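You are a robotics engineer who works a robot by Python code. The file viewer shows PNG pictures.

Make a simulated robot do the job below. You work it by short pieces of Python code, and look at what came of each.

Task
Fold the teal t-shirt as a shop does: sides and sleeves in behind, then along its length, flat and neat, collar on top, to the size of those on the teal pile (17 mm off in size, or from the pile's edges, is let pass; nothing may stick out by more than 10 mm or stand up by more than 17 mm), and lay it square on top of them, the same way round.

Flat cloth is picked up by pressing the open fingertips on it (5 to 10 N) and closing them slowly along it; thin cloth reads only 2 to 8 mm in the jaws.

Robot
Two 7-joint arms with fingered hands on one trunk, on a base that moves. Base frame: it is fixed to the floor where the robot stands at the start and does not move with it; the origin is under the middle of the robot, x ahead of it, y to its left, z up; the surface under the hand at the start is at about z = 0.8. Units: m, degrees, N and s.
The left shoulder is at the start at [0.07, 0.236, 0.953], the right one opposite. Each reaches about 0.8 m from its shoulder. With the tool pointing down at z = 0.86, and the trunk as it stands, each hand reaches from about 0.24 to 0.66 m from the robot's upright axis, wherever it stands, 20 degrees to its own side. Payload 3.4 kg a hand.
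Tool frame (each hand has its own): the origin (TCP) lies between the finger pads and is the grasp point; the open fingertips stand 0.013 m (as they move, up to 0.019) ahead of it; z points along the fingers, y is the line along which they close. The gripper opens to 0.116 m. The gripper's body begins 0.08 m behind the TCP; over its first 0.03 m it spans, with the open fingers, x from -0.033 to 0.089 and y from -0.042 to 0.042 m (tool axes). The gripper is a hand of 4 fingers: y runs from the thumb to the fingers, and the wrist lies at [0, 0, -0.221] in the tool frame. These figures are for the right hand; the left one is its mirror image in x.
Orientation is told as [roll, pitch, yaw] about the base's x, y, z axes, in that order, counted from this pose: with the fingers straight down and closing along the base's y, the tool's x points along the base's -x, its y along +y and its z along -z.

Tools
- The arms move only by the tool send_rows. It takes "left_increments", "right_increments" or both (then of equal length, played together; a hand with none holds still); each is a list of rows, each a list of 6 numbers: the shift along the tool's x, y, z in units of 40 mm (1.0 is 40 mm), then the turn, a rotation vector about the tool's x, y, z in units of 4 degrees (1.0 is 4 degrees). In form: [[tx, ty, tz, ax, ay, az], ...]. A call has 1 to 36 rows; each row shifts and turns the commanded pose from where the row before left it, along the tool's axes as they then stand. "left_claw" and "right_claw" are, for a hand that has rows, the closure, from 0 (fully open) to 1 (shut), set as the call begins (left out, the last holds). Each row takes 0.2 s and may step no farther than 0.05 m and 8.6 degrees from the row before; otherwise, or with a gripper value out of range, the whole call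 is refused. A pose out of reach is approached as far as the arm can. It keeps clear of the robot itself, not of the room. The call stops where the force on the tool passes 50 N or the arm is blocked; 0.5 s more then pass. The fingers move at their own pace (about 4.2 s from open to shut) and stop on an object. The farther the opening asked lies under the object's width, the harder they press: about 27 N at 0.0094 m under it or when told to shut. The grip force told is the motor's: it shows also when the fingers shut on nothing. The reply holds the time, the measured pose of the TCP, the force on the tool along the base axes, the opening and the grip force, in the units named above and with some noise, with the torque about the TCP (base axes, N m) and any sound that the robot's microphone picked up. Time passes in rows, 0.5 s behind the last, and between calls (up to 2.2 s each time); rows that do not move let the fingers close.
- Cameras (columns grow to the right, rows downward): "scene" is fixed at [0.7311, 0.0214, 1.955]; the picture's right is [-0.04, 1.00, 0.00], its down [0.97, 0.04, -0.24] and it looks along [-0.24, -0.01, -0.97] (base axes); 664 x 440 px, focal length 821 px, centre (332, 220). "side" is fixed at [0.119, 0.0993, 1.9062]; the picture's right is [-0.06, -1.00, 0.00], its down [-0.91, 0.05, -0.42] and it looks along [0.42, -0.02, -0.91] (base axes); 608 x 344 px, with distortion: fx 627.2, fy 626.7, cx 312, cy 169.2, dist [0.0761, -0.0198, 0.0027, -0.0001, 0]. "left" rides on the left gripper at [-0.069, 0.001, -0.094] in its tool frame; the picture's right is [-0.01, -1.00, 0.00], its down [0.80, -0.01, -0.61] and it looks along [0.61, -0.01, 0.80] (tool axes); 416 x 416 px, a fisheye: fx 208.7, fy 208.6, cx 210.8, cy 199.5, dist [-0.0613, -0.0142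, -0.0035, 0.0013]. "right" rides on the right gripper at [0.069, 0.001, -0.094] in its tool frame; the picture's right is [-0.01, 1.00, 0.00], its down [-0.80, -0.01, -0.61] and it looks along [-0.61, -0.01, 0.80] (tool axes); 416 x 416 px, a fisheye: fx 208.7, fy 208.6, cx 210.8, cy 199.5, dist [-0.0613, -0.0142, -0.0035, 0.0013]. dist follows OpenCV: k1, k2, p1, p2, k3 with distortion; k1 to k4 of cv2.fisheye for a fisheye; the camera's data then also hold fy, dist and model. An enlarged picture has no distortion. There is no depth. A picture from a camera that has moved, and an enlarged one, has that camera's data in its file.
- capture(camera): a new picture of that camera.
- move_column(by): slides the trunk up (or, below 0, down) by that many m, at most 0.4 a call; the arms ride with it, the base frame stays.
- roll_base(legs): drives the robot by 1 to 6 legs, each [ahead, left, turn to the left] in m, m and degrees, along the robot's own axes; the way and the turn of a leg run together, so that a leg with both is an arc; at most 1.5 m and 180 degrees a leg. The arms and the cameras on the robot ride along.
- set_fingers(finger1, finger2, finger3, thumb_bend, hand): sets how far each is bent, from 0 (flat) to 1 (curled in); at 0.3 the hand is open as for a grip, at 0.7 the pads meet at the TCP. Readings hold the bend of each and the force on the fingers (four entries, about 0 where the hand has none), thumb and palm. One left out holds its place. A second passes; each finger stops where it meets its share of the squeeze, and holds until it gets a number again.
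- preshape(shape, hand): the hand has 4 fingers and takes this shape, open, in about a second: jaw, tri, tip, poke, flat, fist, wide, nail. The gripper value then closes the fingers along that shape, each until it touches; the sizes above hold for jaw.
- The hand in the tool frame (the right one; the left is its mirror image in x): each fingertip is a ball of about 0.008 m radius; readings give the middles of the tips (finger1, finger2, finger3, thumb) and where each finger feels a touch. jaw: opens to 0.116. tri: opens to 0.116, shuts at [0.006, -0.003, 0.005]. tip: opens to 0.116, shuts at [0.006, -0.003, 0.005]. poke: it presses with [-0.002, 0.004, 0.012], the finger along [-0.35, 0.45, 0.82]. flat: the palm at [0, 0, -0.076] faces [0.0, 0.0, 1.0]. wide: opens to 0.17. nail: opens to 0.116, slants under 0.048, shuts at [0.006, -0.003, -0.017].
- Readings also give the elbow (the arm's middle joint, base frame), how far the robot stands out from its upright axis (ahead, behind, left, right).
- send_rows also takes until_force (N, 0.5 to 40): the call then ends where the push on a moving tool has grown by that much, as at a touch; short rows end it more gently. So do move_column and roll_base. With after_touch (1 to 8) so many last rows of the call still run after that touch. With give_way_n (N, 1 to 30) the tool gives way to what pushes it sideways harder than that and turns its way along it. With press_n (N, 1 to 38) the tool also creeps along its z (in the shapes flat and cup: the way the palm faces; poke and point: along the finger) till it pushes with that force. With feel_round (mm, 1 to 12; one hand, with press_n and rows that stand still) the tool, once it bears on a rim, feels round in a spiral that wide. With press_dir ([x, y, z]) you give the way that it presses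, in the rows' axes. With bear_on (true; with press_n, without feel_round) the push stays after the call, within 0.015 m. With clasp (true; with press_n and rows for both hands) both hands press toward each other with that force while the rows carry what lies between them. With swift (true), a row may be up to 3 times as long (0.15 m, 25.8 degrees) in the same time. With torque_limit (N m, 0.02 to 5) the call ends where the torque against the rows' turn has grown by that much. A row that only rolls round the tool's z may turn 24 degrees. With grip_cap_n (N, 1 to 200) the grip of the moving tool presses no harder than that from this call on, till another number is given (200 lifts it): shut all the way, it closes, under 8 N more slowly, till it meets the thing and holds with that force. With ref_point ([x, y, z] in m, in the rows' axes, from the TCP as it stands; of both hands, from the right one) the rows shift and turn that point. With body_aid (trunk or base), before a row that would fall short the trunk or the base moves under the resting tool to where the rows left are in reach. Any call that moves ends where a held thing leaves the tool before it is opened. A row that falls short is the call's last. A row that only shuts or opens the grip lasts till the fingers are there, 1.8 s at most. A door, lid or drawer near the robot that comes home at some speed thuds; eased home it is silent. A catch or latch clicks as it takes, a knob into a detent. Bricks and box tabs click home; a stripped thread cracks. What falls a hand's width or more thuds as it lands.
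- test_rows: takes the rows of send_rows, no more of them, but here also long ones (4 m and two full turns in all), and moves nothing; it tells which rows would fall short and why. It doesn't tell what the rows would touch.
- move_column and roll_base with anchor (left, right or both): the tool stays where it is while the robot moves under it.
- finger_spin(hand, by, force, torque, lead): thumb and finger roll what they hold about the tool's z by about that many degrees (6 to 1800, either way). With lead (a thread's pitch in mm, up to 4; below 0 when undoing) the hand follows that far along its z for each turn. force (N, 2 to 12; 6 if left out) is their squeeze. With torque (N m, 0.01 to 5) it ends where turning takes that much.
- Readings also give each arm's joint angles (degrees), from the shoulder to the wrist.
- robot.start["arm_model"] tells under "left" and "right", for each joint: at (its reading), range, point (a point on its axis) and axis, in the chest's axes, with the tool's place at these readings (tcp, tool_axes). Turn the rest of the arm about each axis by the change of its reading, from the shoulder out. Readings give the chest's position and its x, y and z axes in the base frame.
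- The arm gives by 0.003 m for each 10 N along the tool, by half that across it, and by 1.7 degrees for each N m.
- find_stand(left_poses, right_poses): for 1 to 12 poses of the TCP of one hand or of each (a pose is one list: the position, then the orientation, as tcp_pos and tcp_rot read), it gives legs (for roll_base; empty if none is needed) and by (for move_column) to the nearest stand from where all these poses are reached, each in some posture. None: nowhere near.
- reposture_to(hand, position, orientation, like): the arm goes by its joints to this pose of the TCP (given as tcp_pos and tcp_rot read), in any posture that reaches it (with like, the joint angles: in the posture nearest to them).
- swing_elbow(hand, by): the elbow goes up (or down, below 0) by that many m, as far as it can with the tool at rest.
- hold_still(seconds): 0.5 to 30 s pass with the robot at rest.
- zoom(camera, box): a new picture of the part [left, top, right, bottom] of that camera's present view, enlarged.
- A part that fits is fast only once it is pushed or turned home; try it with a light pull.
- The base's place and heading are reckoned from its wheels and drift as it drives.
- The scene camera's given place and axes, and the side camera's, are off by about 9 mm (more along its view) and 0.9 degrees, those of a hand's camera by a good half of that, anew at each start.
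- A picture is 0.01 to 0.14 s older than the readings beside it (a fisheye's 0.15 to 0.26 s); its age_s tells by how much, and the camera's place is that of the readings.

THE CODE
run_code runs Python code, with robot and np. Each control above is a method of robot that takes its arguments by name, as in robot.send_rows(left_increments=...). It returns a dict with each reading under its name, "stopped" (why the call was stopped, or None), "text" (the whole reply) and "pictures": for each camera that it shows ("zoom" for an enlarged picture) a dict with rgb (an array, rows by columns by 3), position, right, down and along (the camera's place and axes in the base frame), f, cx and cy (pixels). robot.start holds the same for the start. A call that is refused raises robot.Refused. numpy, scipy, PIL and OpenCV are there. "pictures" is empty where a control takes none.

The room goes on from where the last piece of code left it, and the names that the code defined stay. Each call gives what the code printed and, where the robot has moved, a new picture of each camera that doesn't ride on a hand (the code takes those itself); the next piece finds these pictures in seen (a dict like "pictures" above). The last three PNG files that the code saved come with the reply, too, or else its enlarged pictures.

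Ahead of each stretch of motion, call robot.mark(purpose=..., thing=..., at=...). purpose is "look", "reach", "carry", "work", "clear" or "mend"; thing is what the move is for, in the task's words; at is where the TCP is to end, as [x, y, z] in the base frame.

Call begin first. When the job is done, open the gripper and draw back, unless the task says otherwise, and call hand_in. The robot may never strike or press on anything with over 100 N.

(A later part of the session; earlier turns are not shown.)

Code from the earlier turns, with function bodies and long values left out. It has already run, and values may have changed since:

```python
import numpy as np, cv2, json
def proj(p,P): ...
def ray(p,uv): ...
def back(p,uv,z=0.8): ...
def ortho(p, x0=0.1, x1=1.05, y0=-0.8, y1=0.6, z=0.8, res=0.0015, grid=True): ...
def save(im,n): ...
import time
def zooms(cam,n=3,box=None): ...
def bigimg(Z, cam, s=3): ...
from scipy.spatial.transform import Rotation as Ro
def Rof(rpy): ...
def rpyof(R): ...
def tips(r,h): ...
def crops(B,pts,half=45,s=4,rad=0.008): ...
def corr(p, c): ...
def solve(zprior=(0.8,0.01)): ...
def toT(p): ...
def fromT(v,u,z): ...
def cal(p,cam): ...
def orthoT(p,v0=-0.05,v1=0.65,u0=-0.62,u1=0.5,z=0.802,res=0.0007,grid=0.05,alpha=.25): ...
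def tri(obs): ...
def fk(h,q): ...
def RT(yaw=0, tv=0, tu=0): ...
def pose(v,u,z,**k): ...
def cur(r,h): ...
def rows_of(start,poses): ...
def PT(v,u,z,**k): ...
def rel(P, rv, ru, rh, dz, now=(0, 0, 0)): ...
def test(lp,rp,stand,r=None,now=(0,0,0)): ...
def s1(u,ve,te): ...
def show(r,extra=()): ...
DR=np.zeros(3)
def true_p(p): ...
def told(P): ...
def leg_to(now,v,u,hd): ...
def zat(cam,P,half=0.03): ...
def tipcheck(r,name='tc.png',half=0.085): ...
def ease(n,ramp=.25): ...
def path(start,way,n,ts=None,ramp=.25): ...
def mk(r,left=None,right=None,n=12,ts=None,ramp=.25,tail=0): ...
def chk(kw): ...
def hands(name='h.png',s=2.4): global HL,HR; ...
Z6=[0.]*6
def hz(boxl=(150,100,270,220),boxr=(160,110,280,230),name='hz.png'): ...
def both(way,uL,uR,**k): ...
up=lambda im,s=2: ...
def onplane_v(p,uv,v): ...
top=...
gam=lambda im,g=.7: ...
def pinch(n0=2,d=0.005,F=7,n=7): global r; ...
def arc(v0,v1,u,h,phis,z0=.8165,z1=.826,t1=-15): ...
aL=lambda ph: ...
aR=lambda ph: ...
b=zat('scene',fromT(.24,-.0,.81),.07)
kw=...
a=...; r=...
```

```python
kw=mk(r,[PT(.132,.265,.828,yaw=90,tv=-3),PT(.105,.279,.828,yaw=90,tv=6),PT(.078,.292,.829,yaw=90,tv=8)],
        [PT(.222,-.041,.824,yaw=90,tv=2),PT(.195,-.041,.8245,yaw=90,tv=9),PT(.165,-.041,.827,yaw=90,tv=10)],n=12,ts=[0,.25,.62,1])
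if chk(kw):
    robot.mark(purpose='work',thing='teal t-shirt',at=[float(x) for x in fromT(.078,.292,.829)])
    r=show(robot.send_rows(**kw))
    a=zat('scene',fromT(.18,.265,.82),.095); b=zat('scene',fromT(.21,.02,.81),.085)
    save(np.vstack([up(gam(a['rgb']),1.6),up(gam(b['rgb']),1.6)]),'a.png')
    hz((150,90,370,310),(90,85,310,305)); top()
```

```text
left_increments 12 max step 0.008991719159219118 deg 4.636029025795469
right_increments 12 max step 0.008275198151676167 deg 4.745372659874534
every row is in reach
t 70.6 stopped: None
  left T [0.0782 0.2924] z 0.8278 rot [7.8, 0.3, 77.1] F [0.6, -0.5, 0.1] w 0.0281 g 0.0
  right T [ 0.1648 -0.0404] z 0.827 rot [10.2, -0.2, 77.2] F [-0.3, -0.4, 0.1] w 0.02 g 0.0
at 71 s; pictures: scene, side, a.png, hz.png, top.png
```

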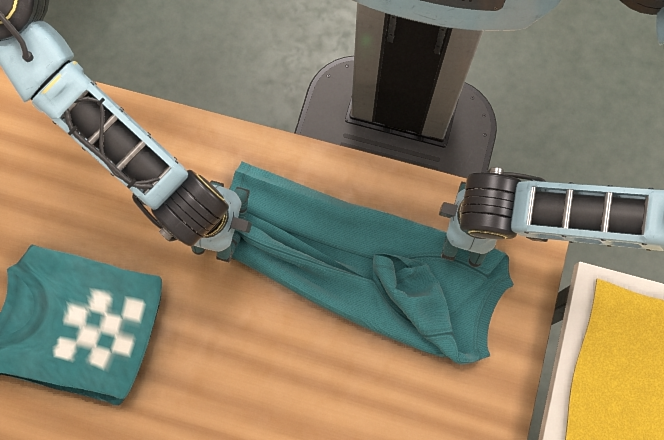

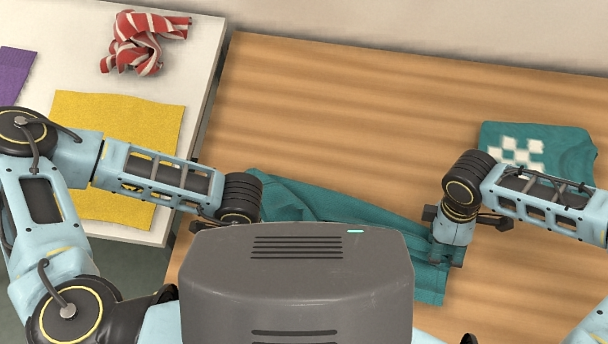

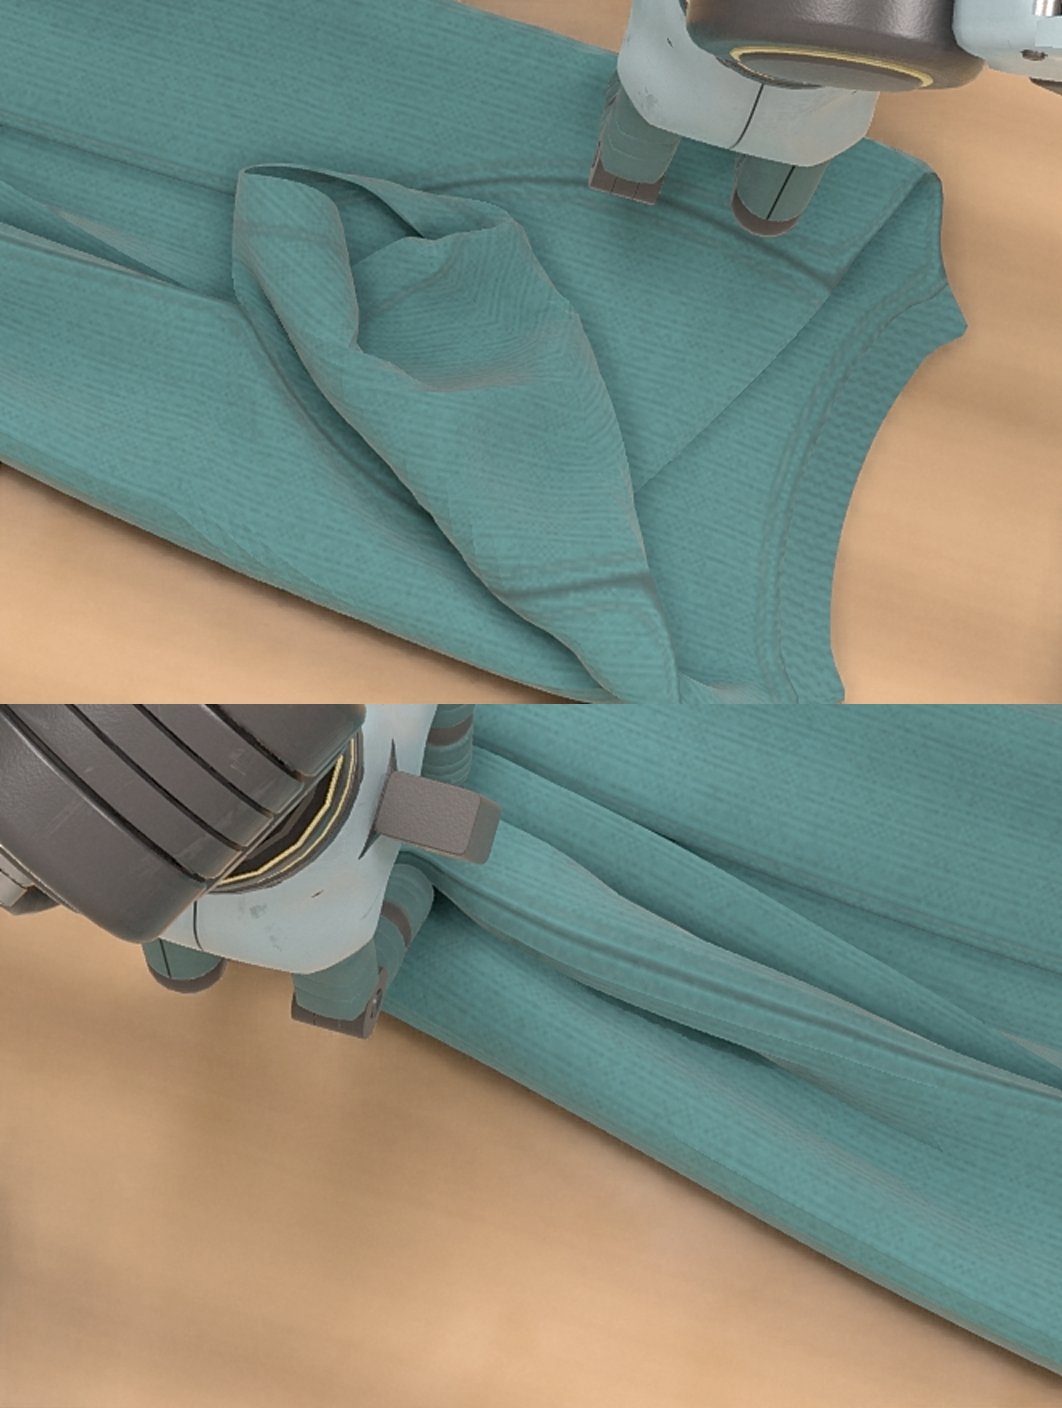

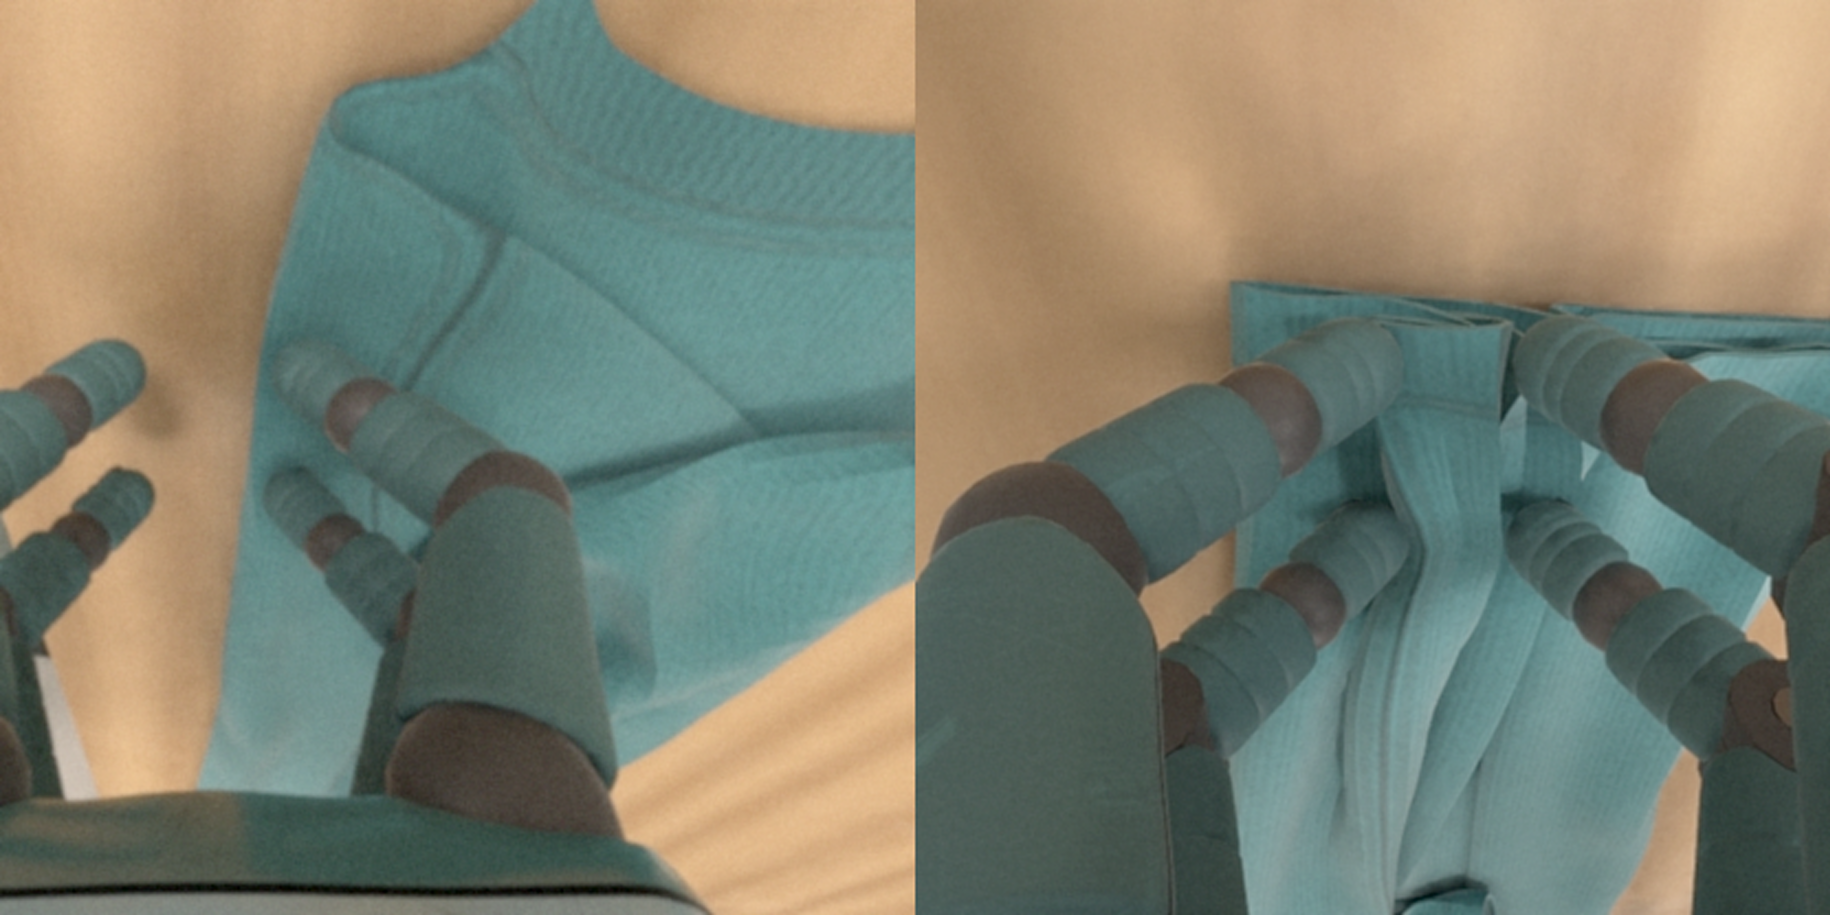

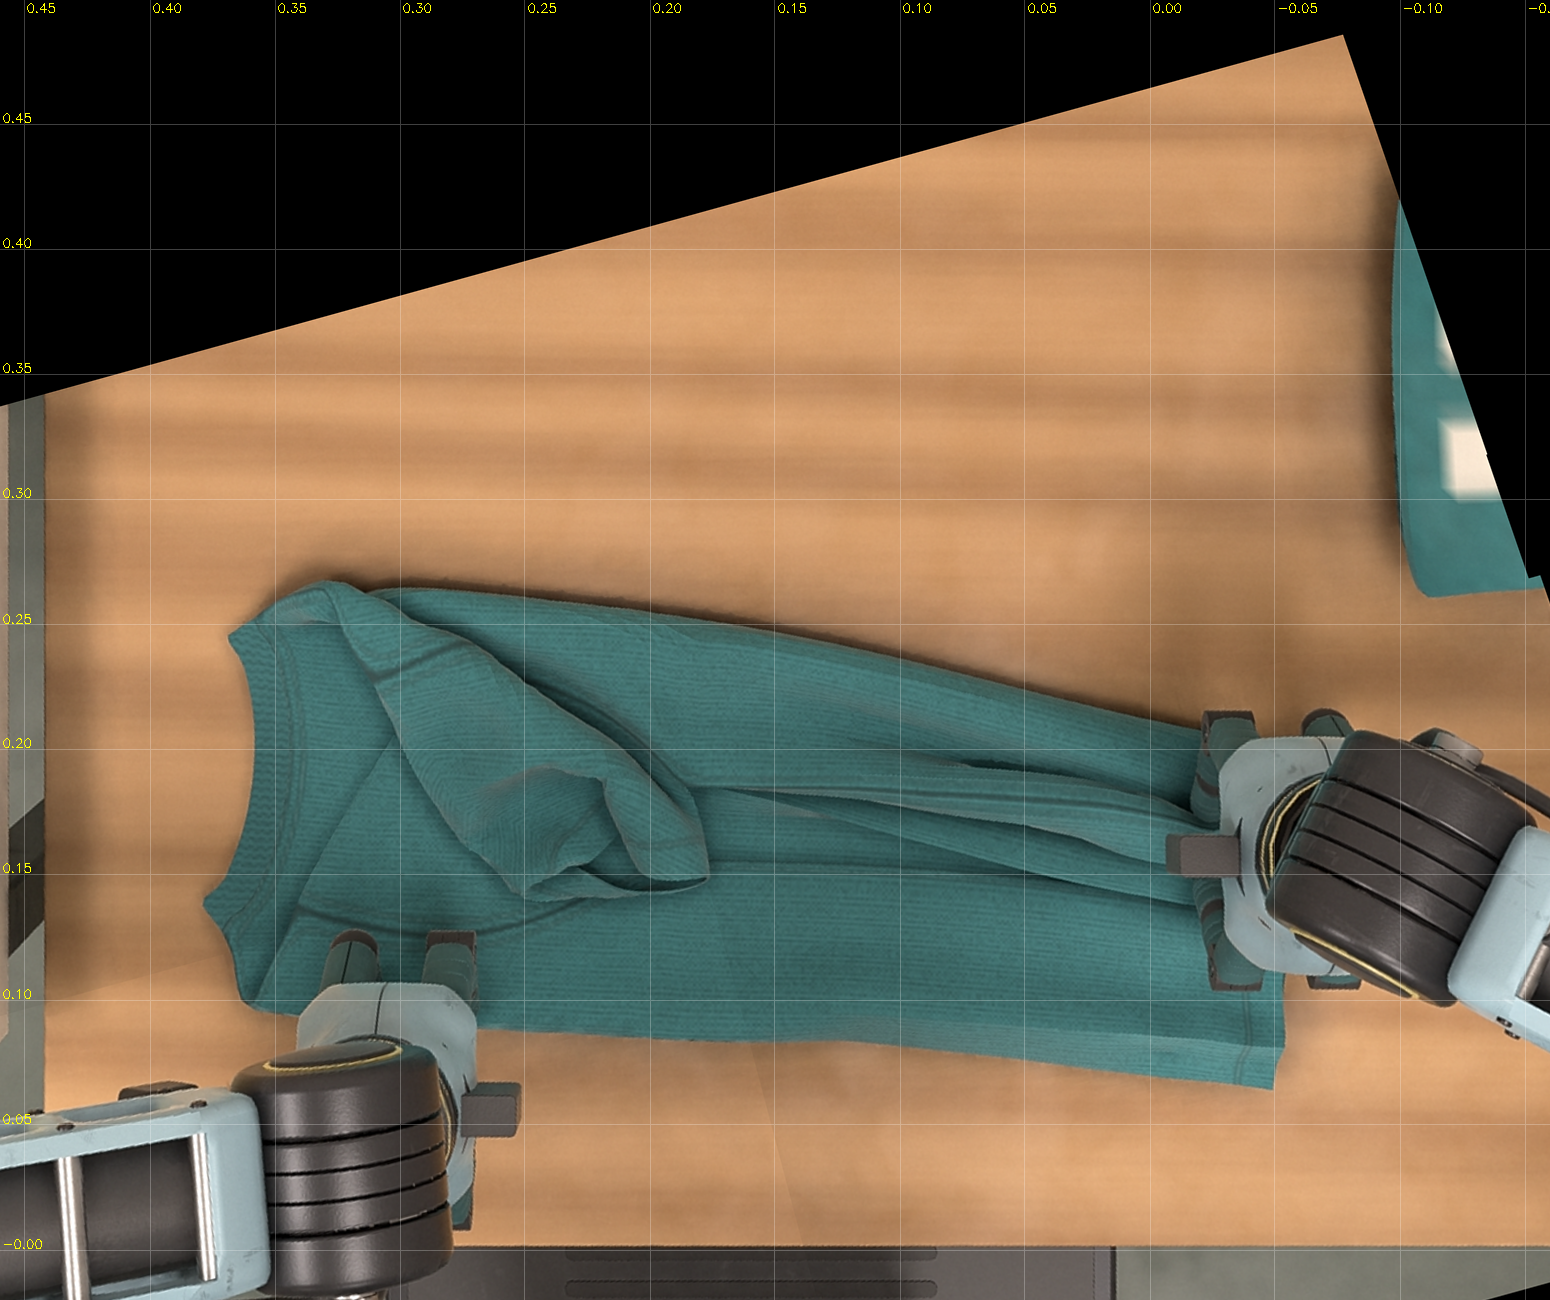

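```python
def hz1(cam,box,s=3,g=.7): return up(gam(robot.zoom(camera=cam,box=list(box))['pictures']['zoom']['rgb'],g),s)
save(np.hstack([hz1('right',(155,125,245,215),2.3),hz1('right',(225,125,335,235),2.3)]),'a.png')
save(np.hstack([hz1('left',(230,130,416,316),2.3),hz1('right',(180,230,300,350),2.3)]),'b.png')
a=zat('scene',fromT(.19,.255,.82),.065); save(up(gam(a['rgb']),2.5),'c.png')
```

```text
at 71 s; pictures: a.png, b.png, c.png
```

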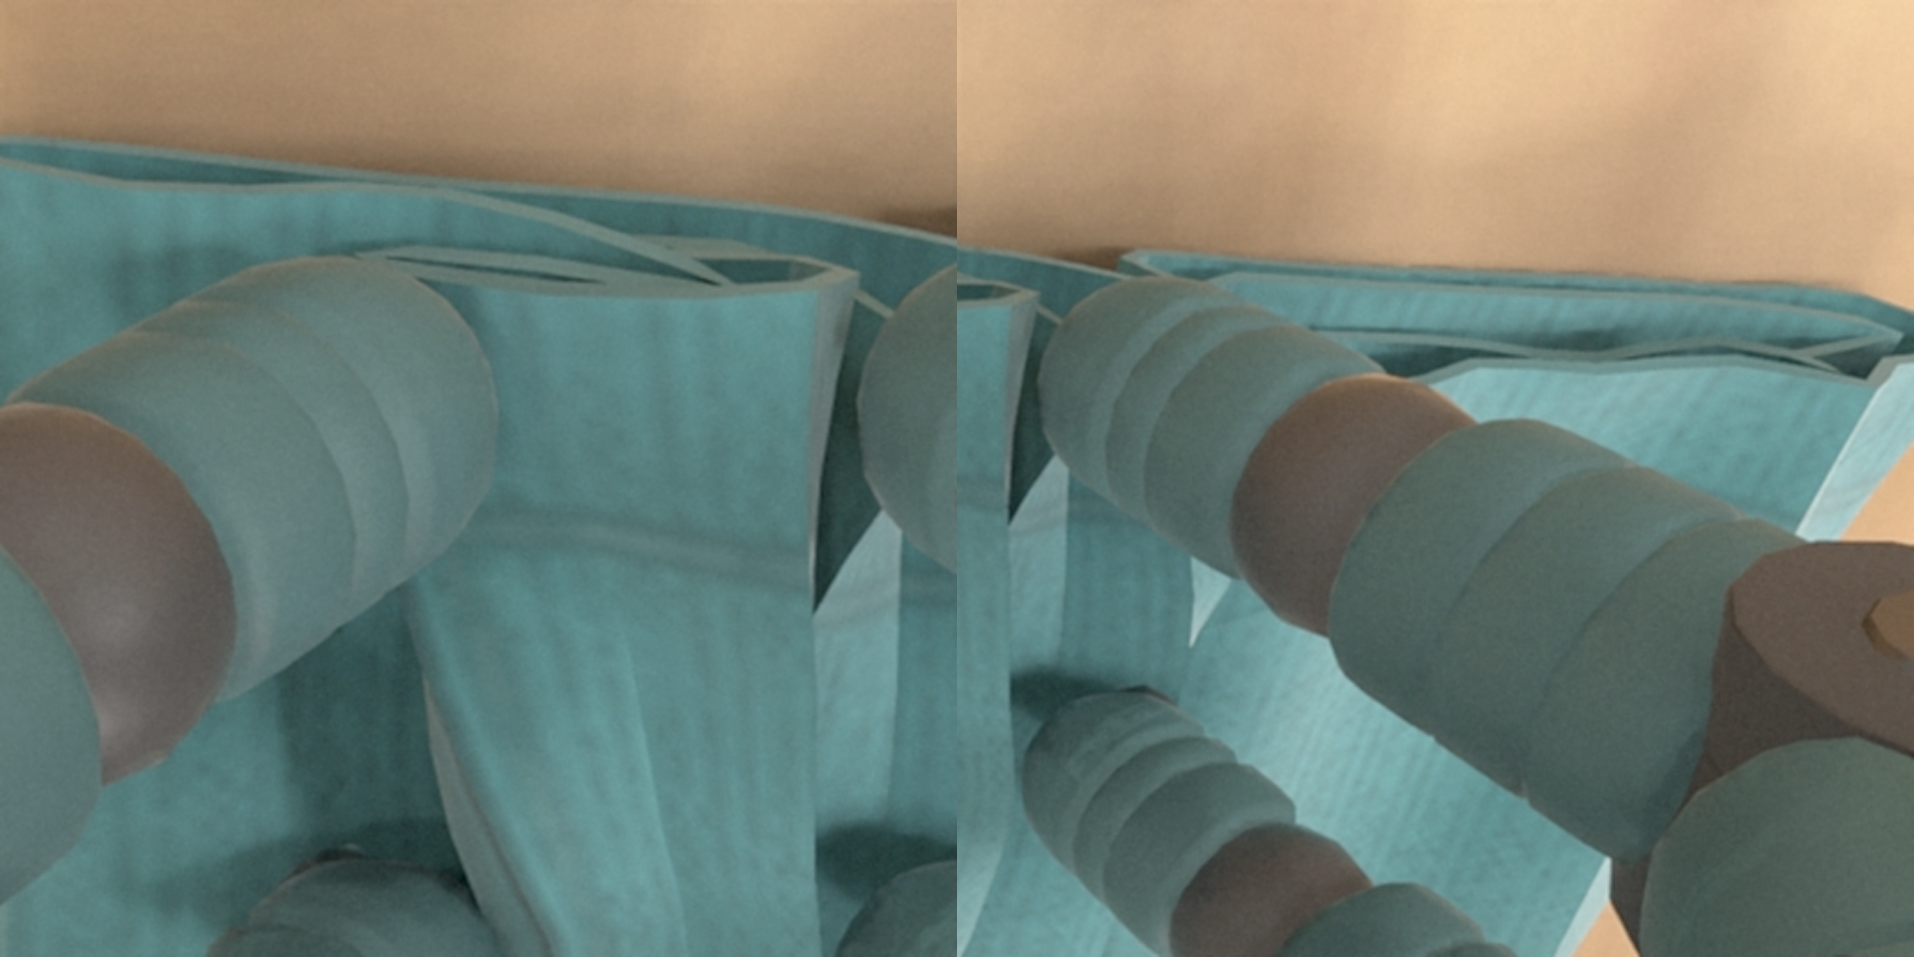

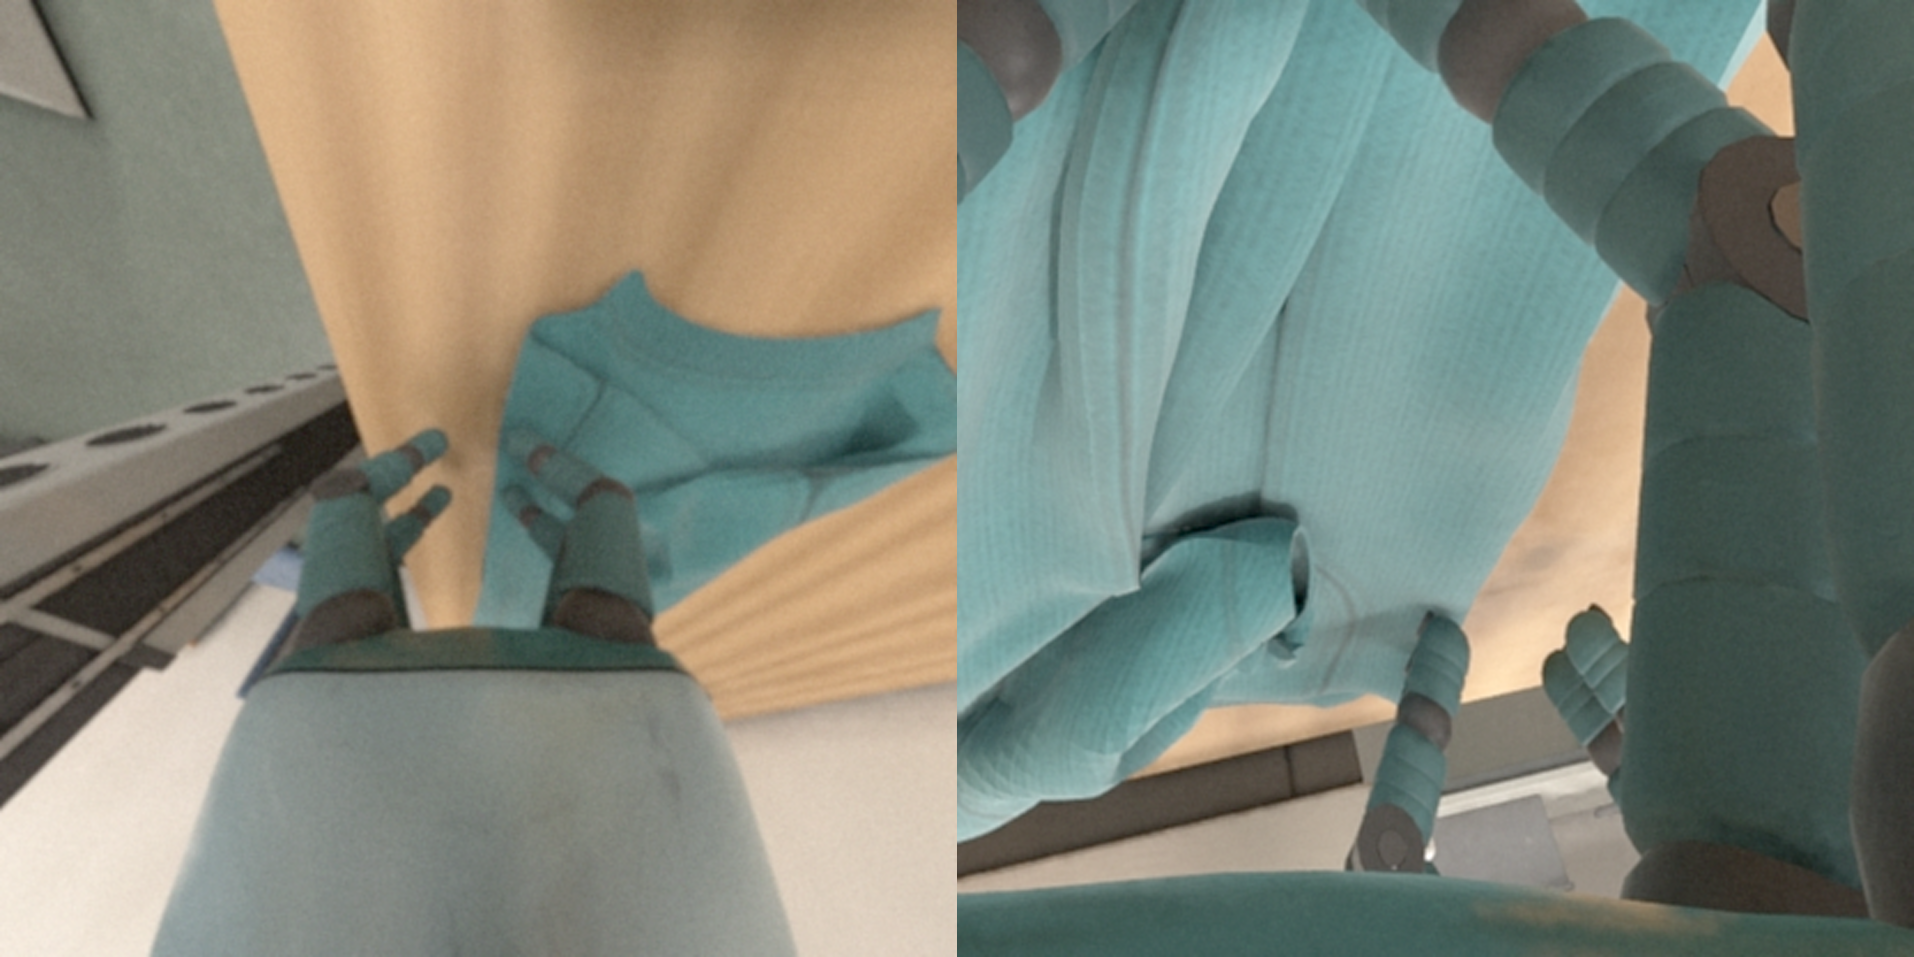

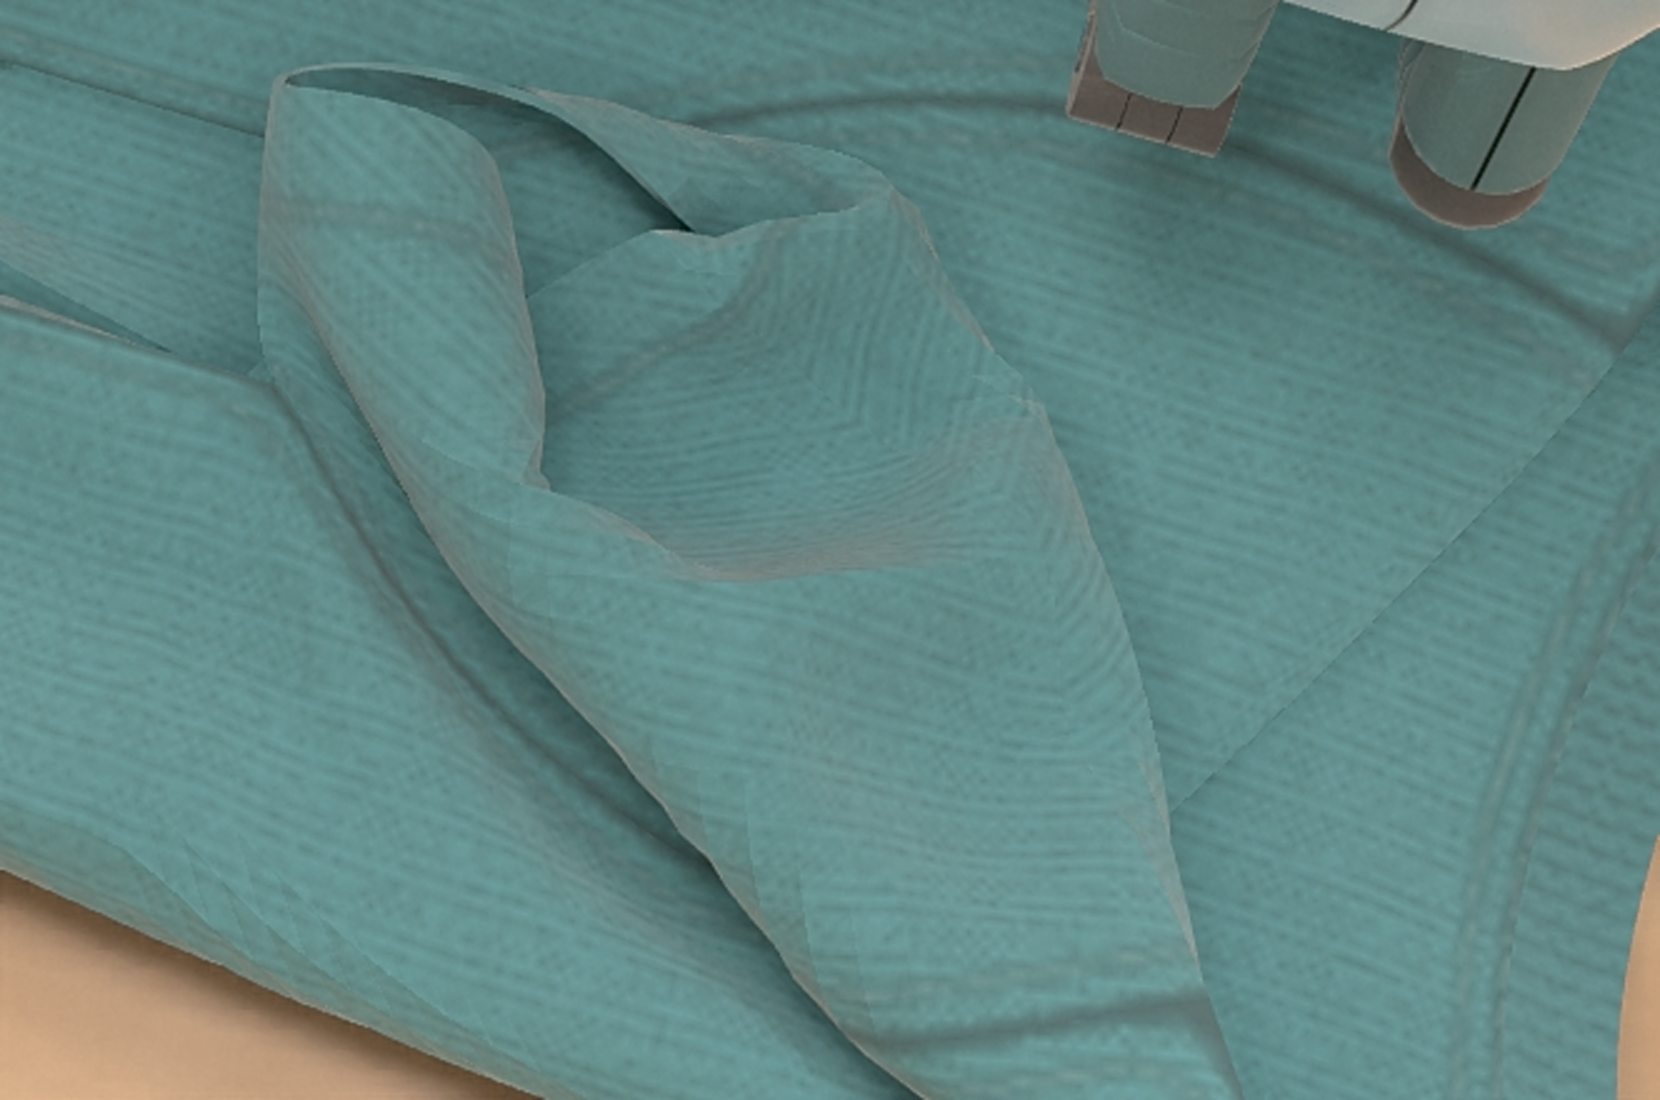

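```python
NOW=tuple(r['robot x, y, heading']); print(NOW, toT(np.array(NOW[:2])))
def pair(v,u,z,yaw,half,lean=0,tilt=0):
    # the line from the right hand to the left one: along +u at yaw 90, along +v at yaw 0; tilt: wrist toward the tool's -y side
    d=np.array([np.cos(np.radians(yaw)),np.sin(np.radians(yaw))]); n=np.array([d[1],-d[0]])
    out=[]
    for s in(1,-1):
        t=n*tilt+d*s*lean; out.append(PT(v+s*half*d[0],u+s*half*d[1],z,yaw=yaw,tv=t[0],tu=t[1]))
    return out
def test2(seq,stand):
    t=test([p[0] for p in seq],[p[1] for p in seq],stand,r=r,now=NOW)['text']
    return ' | '.join(l for l in t.split('\n') if 'fingertips' not in l)
seq=[pair(.25,-.2,1.0,90,.15),pair(.3,-.25,1.07,60,.063),pair(.358,-.33,1.07,30,.063),pair(.358,-.34,1.06,0,.063),pair(.358,-.22,.96,0,.063),pair(.358,-.11,.865,0,.063,tilt=-15),pair(.358,-.09,.92,0,.063)]
for stand in [(-.17,-.25,0,0),(-.17,-.3,0,-.05),(-.19,-.3,-20,0),(-.19,-.2,-25,0),(-.19,-.2,-25,-.08),(-.15,-.3,-10,.08)]:
    print(stand,test2(seq,stand),'\n')
seq=[pair(.2,.15,1.0,90,.175),pair(.24,.17,1.17,45,.175),pair(.245,.14,1.17,0,.175),pair(.245,.31,1.0,0,.175),pair(.245,.14,.825,0,.175,tilt=15)]
for stand in [(-.204,.145,0,0),(-.204,.145,0,-.06),(-.19,.2,-20,0),(-.19,.2,-20,-.06)]:
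    print(stand,test2(seq,stand),'\n')
```

```text
(0.135, 0.1177, -12.6) [-0.20404006  0.1447319 ]
(-0.17, -0.25, 0, 0) left hand would fall short: row 3, 4, 5 (row 3: the arm is stretched; short by 0.01 m and 2.0 degrees; another posture of the arm reaches the last pose; with body_aid the robot looks for a place from which the rows are in reach) | right hand would fall short: row 5, 6, 7 (row 5: the arm would meet the other arm; short by 0.094 m and 0.0 degrees; the last pose is in reach with the trunk moved by -0.05 m; with body_aid the robot looks for a place from which the rows are in reach) 

(-0.17, -0.3, 0, -0.05) left hand would fall short: row 4, 5 (row 4: the arm is stretched; short by 0.029 m and 19.0 degrees; another posture of the arm reaches the last pose; with body_aid the robot looks for a place from which the rows are in reach) | right hand would fall short: row 5, 6, 7 (row 5: the arm would meet the other arm; short by 0.132 m and 0.0 degrees; no clear posture reaches the last pose from here; it does with the base 0.0 m ahead and 0.1 to the left; it does with the tool turned by [29.0, -7.0, 0.0] degrees about the base axes; with body_aid the robot looks for a place from which the rows are in reach) 

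(-0.19, -0.3, -20, 0) right hand would fall short: row 5, 6, 7 (row 5: joint 2 at its end (1 is at the shoulder); short by 0.1 m and 0.0 degrees; no clear posture reaches the last pose from here; it does with the base 0.0 m ahead and 0.2 to the left and the trunk moved by -0.15; with body_aid the robot looks for a place from which the rows are in reach) 

(-0.19, -0.2, -25, 0) right hand would fall short: row 5, 6, 7 (row 5: joint 2 at its end (1 is at the shoulder); short by 0.028 m and 0.0 degrees; no clear posture reaches the last pose from here; it does with the base 0.0 m ahead and 0.2 to the left; with body_aid the robot looks for a place from which the rows are in reach) 

(-0.19, -0.2, -25, -0.08) right hand would fall short: row 5, 6, 7 (row 5: joint 2 at its end (1 is at the shoulder); short by 0.03 m and 0.0 degrees; no clear posture reaches the last pose from here; it does with the base 0.141 m ahead and 0.141 to the left and the trunk moved by -0.15; with body_aid the robot looks for a place from which the rows are in reach) 

(-0.15, -0.3, -10, 0.08) right hand would fall short: row 6, 7 (row 6: the arm would meet the robot's body; short by 0.136 m and 14.0 degrees; no clear posture reaches the last pose from here; it does with the base 0.0 m ahead and 0.2 to the left; with body_aid the robot looks for a place from which the rows are in reach) 

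(-0.204, 0.145, 0, 0) left hand would fall short: row 3, 4, 5 (row 3: the arm is stretched; short by 0.069 m and 19.0 degrees; no clear posture reaches the last pose from here; it does with the base 0.071 m ahead and -0.071 to the left and the trunk moved by -0.15; with body_aid the robot looks for a place from which the rows are in reach) 

(-0.204, 0.145, 0, -0.06) left hand would fall short: row 3, 4, 5 (row 3: the arm is stretched; short by 0.103 m and 28.0 degrees; no clear posture reaches the last pose from here; it does with the base 0.071 m ahead and -0.071 to the left and the trunk moved by -0.15; with body_aid the robot looks for a place from which the rows are in reach) 

(-0.19, 0.2, -20, 0) left hand would fall short: row 5 (row 5: the arm is stretched; short by 0.016 m and 1.0 degrees; the last pose is in reach with the trunk moved by -0.05 m; with body_aid the robot looks for a place from which the rows are in reach) | right hand would fall short: row 4 (row 4: the arm would meet the robot's body; short by 0.054 m and 0.0 degrees; another posture of the arm reaches the last pose; with body_aid the robot looks for a place from which the rows are in reach) 

(-0.19, 0.2, -20, -0.06) right hand would fall short: row 4 (row 4: the arm would meet the robot's body; short by 0.054 m and 0.0 degrees; another posture of the arm reaches the last pose; with body_aid the robot looks for a place from which the rows are in reach)
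at 71 s; pictures: scene, side
```

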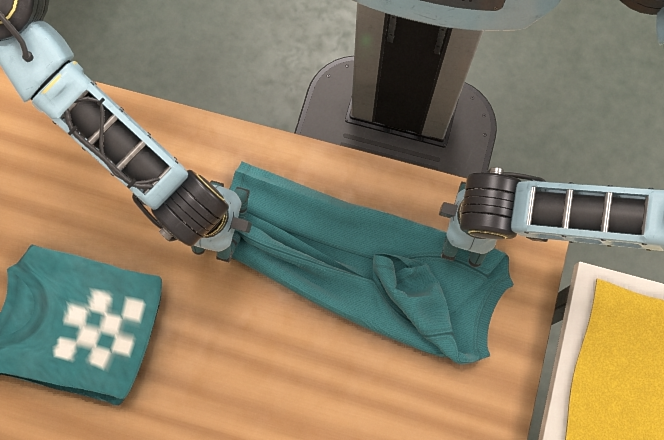

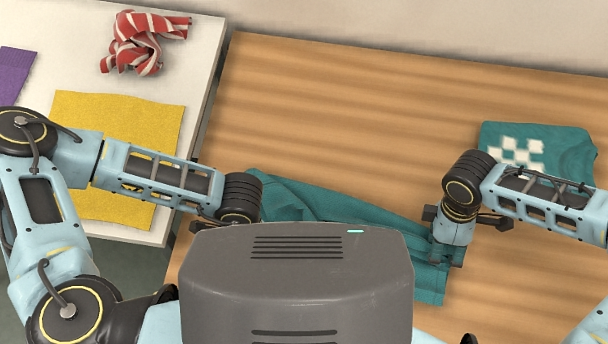

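```python
import re,itertools
def short(t):
    if 'fall short' not in t: return 'OK'
    return '; '.join('%s r%s %s %s'%(m[0][0],m[1],m[2][:28],m[3]) for m in re.findall(r'(left|right) hand would fall short: [^(]*\(row (\d+): ([^;]*); short by ([\d.]+)',t))
def layseq(lean,hd,t0=-20,t1=-15):
    return [pair(.25,-.15,1.0,90+hd,.15),pair(.3,-.22,1.06,55+hd/2,.063,lean,t0),pair(.358,-.33,1.06,0,.063,lean,t0),pair(.358,-.27,1.01,0,.063,lean,t0),pair(.358,-.2,.945,0,.063,lean,t0),pair(.358,-.11,.865,0,.063,lean,t1),pair(.358,-.1,.91,0,.063,lean,t1)]
t0=time.time()
for lean in (0,8):
  for hd,us in [(0,(-.2,-.14)),(-15,(-.14,-.08,-.02)),(-30,(-.05,.0,.06))]:
    for u in us:
      for dz in (0,-.08):
        print(lean,hd,u,dz,short(test2(layseq(lean,hd),(-.17,u,hd,dz))))
print(time.time()-t0)
```

```text
0 0 -0.2 0 l r3 the arm is stretched 0.015; r r4 the arm would meet the other 0.057
0 0 -0.2 -0.08 l r3 the arm is stretched 0.024; r r4 the arm would meet the other 0.066
0 0 -0.14 0 l r3 joint 2 at its end (1 is at  0.041; r r4 the arm would meet the other 0.055
0 0 -0.14 -0.08 l r3 joint 2 at its end (1 is at  0.051; r r4 the arm would meet the other 0.057
0 -15 -0.14 0 r r6 joint 2 at its end (1 is at  0.069
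0 -15 -0.14 -0.08 r r6 joint 2 at its end (1 is at  0.047
0 -15 -0.08 0 l r3 the arm is stretched 0.018
0 -15 -0.08 -0.08 l r3 the arm is stretched 0.028
0 -15 -0.02 0 l r3 the arm is stretched 0.053; r r4 the arm would meet the other 0.018
0 -15 -0.02 -0.08 l r3 the arm is stretched 0.063; r r4 the arm would meet the other 0.033
0 -30 -0.05 0 r r6 the arm would meet the robot 0.117
0 -30 -0.05 -0.08 r r6 joint 2 at its end (1 is at  0.099
0 -30 0.0 0 l r3 the arm is stretched 0.01; r r6 the arm would meet the robot 0.055
0 -30 0.0 -0.08 l r3 the arm is stretched 0.019; r r6 the arm would meet the robot 0.024
0 -30 0.06 0 l r3 the arm is stretched 0.049
0 -30 0.06 -0.08 l r3 the arm is stretched 0.059; r r4 the arm would meet the other 0.004
8 0 -0.2 0 l r3 the arm is stretched 0.035
8 0 -0.2 -0.08 l r3 the arm is stretched 0.043; r r4 the arm would meet the other 0.01
8 0 -0.14 0 l r3 joint 2 at its end (1 is at  0.058
8 0 -0.14 -0.08 l r3 the arm is stretched 0.067; r r5 the arm would meet the other 0.021
8 -15 -0.14 0 l r3 the arm is stretched 0.008; r r6 the arm would meet the robot 0.04
8 -15 -0.14 -0.08 l r3 the arm is stretched 0.016; r r6 joint 2 at its end (1 is at  0.015
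8 -15 -0.08 0 l r3 the arm is stretched 0.036
8 -15 -0.08 -0.08 l r3 the arm is stretched 0.044
8 -15 -0.02 0 l r3 the arm is stretched 0.066
8 -15 -0.02 -0.08 l r3 the arm is stretched 0.075
8 -30 -0.05 0 r r6 the arm would meet the robot 0.069
8 -30 -0.05 -0.08 l r3 the arm is stretched 0.008; r r6 joint 2 at its end (1 is at  0.044
8 -30 0.0 0 l r3 the arm is stretched 0.028; r r6 the arm would meet the robot 0.006
8 -30 0.0 -0.08 l r3 the arm is stretched 0.035
8 -30 0.06 0 l r3 the arm is stretched 0.061
8 -30 0.06 -0.08 l r3 the arm is stretched 0.071
25.218181133270264
at 71 s; pictures: scene, side
```

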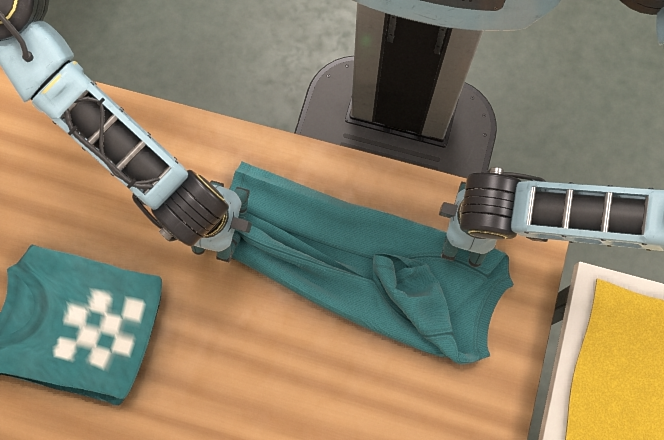

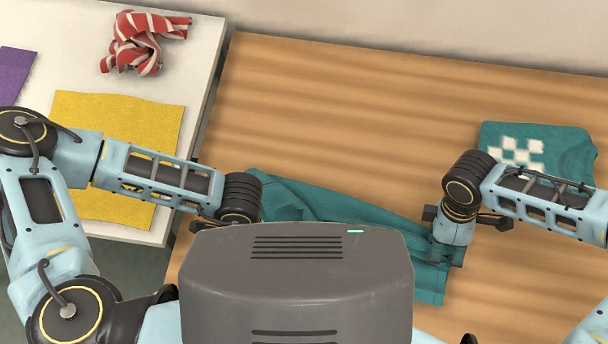

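```python
for stand in [(-.13,-.09,-15,0),(-.13,-.07,-20,0),(-.13,-.04,-22,0),(-.11,-.08,-15,0),(-.11,-.05,-20,0)]:
    for lean in(0,4): print(stand,lean,short(test2(layseq(lean,stand[2],-25,-15),stand)))
print()
for yaw in(180,165):
  for stand in [(-.15,-.11,40,0),(-.15,-.06,40,0),(-.14,-.11,50,0),(-.14,-.15,50,0),(-.15,-.02,30,0)]:
    hd=stand[2]; a=np.radians(hd); c=(stand[0]+.44*np.cos(a),stand[1]+.44*np.sin(a))
    seq=[pair(*c,.92,90+hd,.13),pair(.19,.15,.87,yaw,.063),pair(.19,.15,.817,yaw,.063),pair(.19,.15,.95,yaw,.063),pair(.19,.15,1.08,yaw,.063),pair(*c,1.08,90+hd,.063),pair(*c,1.08,hd+50,.063),pair(*c,1.08,hd+20,.063)]
    print(yaw,stand,short(test2(seq,stand)))
```

```text
(-0.13, -0.09, -15, 0) 0 OK
(-0.13, -0.09, -15, 0) 4 OK
(-0.13, -0.07, -20, 0) 0 OK
(-0.13, -0.07, -20, 0) 4 OK
(-0.13, -0.04, -22, 0) 0 OK
(-0.13, -0.04, -22, 0) 4 OK
(-0.11, -0.08, -15, 0) 0 OK
(-0.11, -0.08, -15, 0) 4 OK
(-0.11, -0.05, -20, 0) 0 OK
(-0.11, -0.05, -20, 0) 4 OK

180 (-0.15, -0.11, 40, 0) OK
180 (-0.15, -0.06, 40, 0) OK
180 (-0.14, -0.11, 50, 0) OK
180 (-0.14, -0.15, 50, 0) OK
180 (-0.15, -0.02, 30, 0) OK
165 (-0.15, -0.11, 40, 0) OK
165 (-0.15, -0.06, 40, 0) OK
165 (-0.14, -0.11, 50, 0) OK
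165 (-0.14, -0.15, 50, 0) OK
165 (-0.15, -0.02, 30, 0) OK
at 71 s; pictures: scene, side
```

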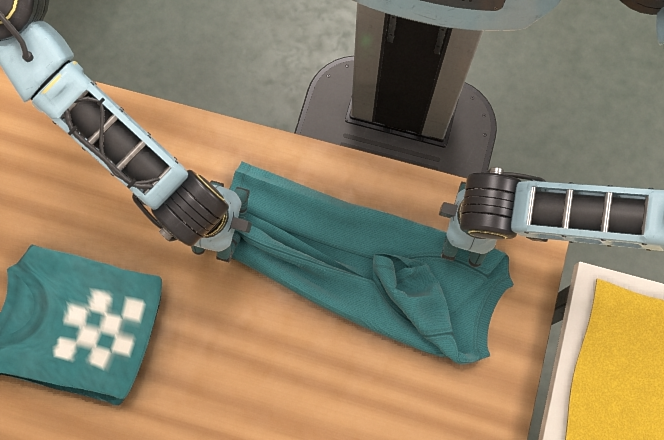

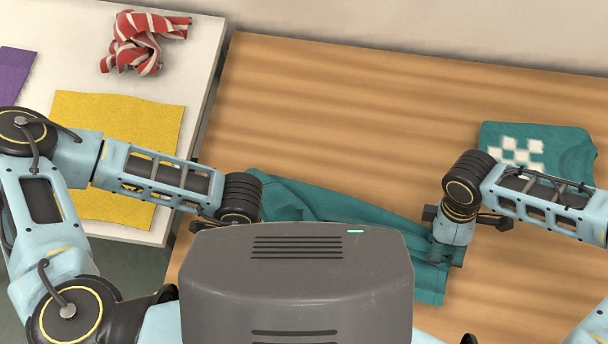

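```python
YW=85.7
kw=mk(r,[PT(.085,.302,.842,yaw=89,tv=4),PT(.099,.316,.842,yaw=87,tv=-2),PT(.105,.322,.830,yaw=YW,tv=-4)],
        [PT(.168,-.040,.858,yaw=90,tv=7),PT(.105,-.027,.856,yaw=87,tv=-1),PT(.080,-.021,.830,yaw=YW,tv=-4)],n=11,ts=[0,.27,.72,1])
if chk(kw):
    robot.mark(purpose='mend',thing='teal t-shirt',at=[float(x) for x in fromT(.105,.322,.817)])
    r=show(robot.send_rows(**kw,left_claw=.785,right_claw=.785),['fingertips'])
    def handT(cam,c,z=0.805,half=.05,res=.00012):
        p=cal(robot.zoom(camera=cam,box=[110,80,320,290])['pictures']['zoom'],cam); p=dict(p)
        Rz=Ro.from_euler('z',DR[2]).as_matrix(); p['position']=true_p(p['position'])
        for k in('right','down','along'): p[k]=Rz@p[k]
        p['rgb']=gam(p['rgb']); k=dict(v0=c[0]-half,v1=c[0]+half,u0=c[1]-half,u1=c[1]+half)
        im=orthoT(p,z=z,res=res,grid=.01,**k)
        for P in toT(true_p(tips(r,cam))): cv2.circle(im,(int((k['u1']-P[1])/res),int((k['v1']-P[0])/res)),int(.008/res),(255,0,0),1)
        return im[:int(2*half/res)-1,:int(2*half/res)-1]
    save(np.hstack([handT('left',(.105,.33)),handT('right',(.08,-.028))]),'a.png'); hz((130,90,300,260),(140,90,310,260)); top()
```

```text
left_increments 11 max step 0.007715558123366674 deg 1.7471644693075088
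right_increments 11 max step 0.021173365137032975 deg 2.456420502430543
every row is in reach
t 71.7 stopped: stopped in row 4 (left hand): the held thing left the tool; the commanded pose is now the measured one
  left T [0.0839 0.2999] z 0.8412 rot [4.8, 0.0, 76.2] F [0.0, -0.1, -0.5] w 0.0237 g 0.0 ('fingertips', [[-0.0182, 0.0197, 0.0038], [0.0192, 0.0205, 0.0054], [0.0186, -0.0203, 0.0048], [-0.0198, -0.0199, 0.0049]])
  right T [ 0.1674 -0.0408] z 0.8559 rot [7.4, 0.0, 77.2] F [-1.2, -0.4, -0.5] w 0.0263 g 0.1 ('fingertips', [[0.0196, 0.0203, 0.0046], [-0.0195, 0.0197, 0.0041], [-0.0183, -0.0192, 0.0036], [0.0191, -0.0197, 0.0041]])
at 72 s; pictures: scene, side, a.png, hz.png, top.png
```

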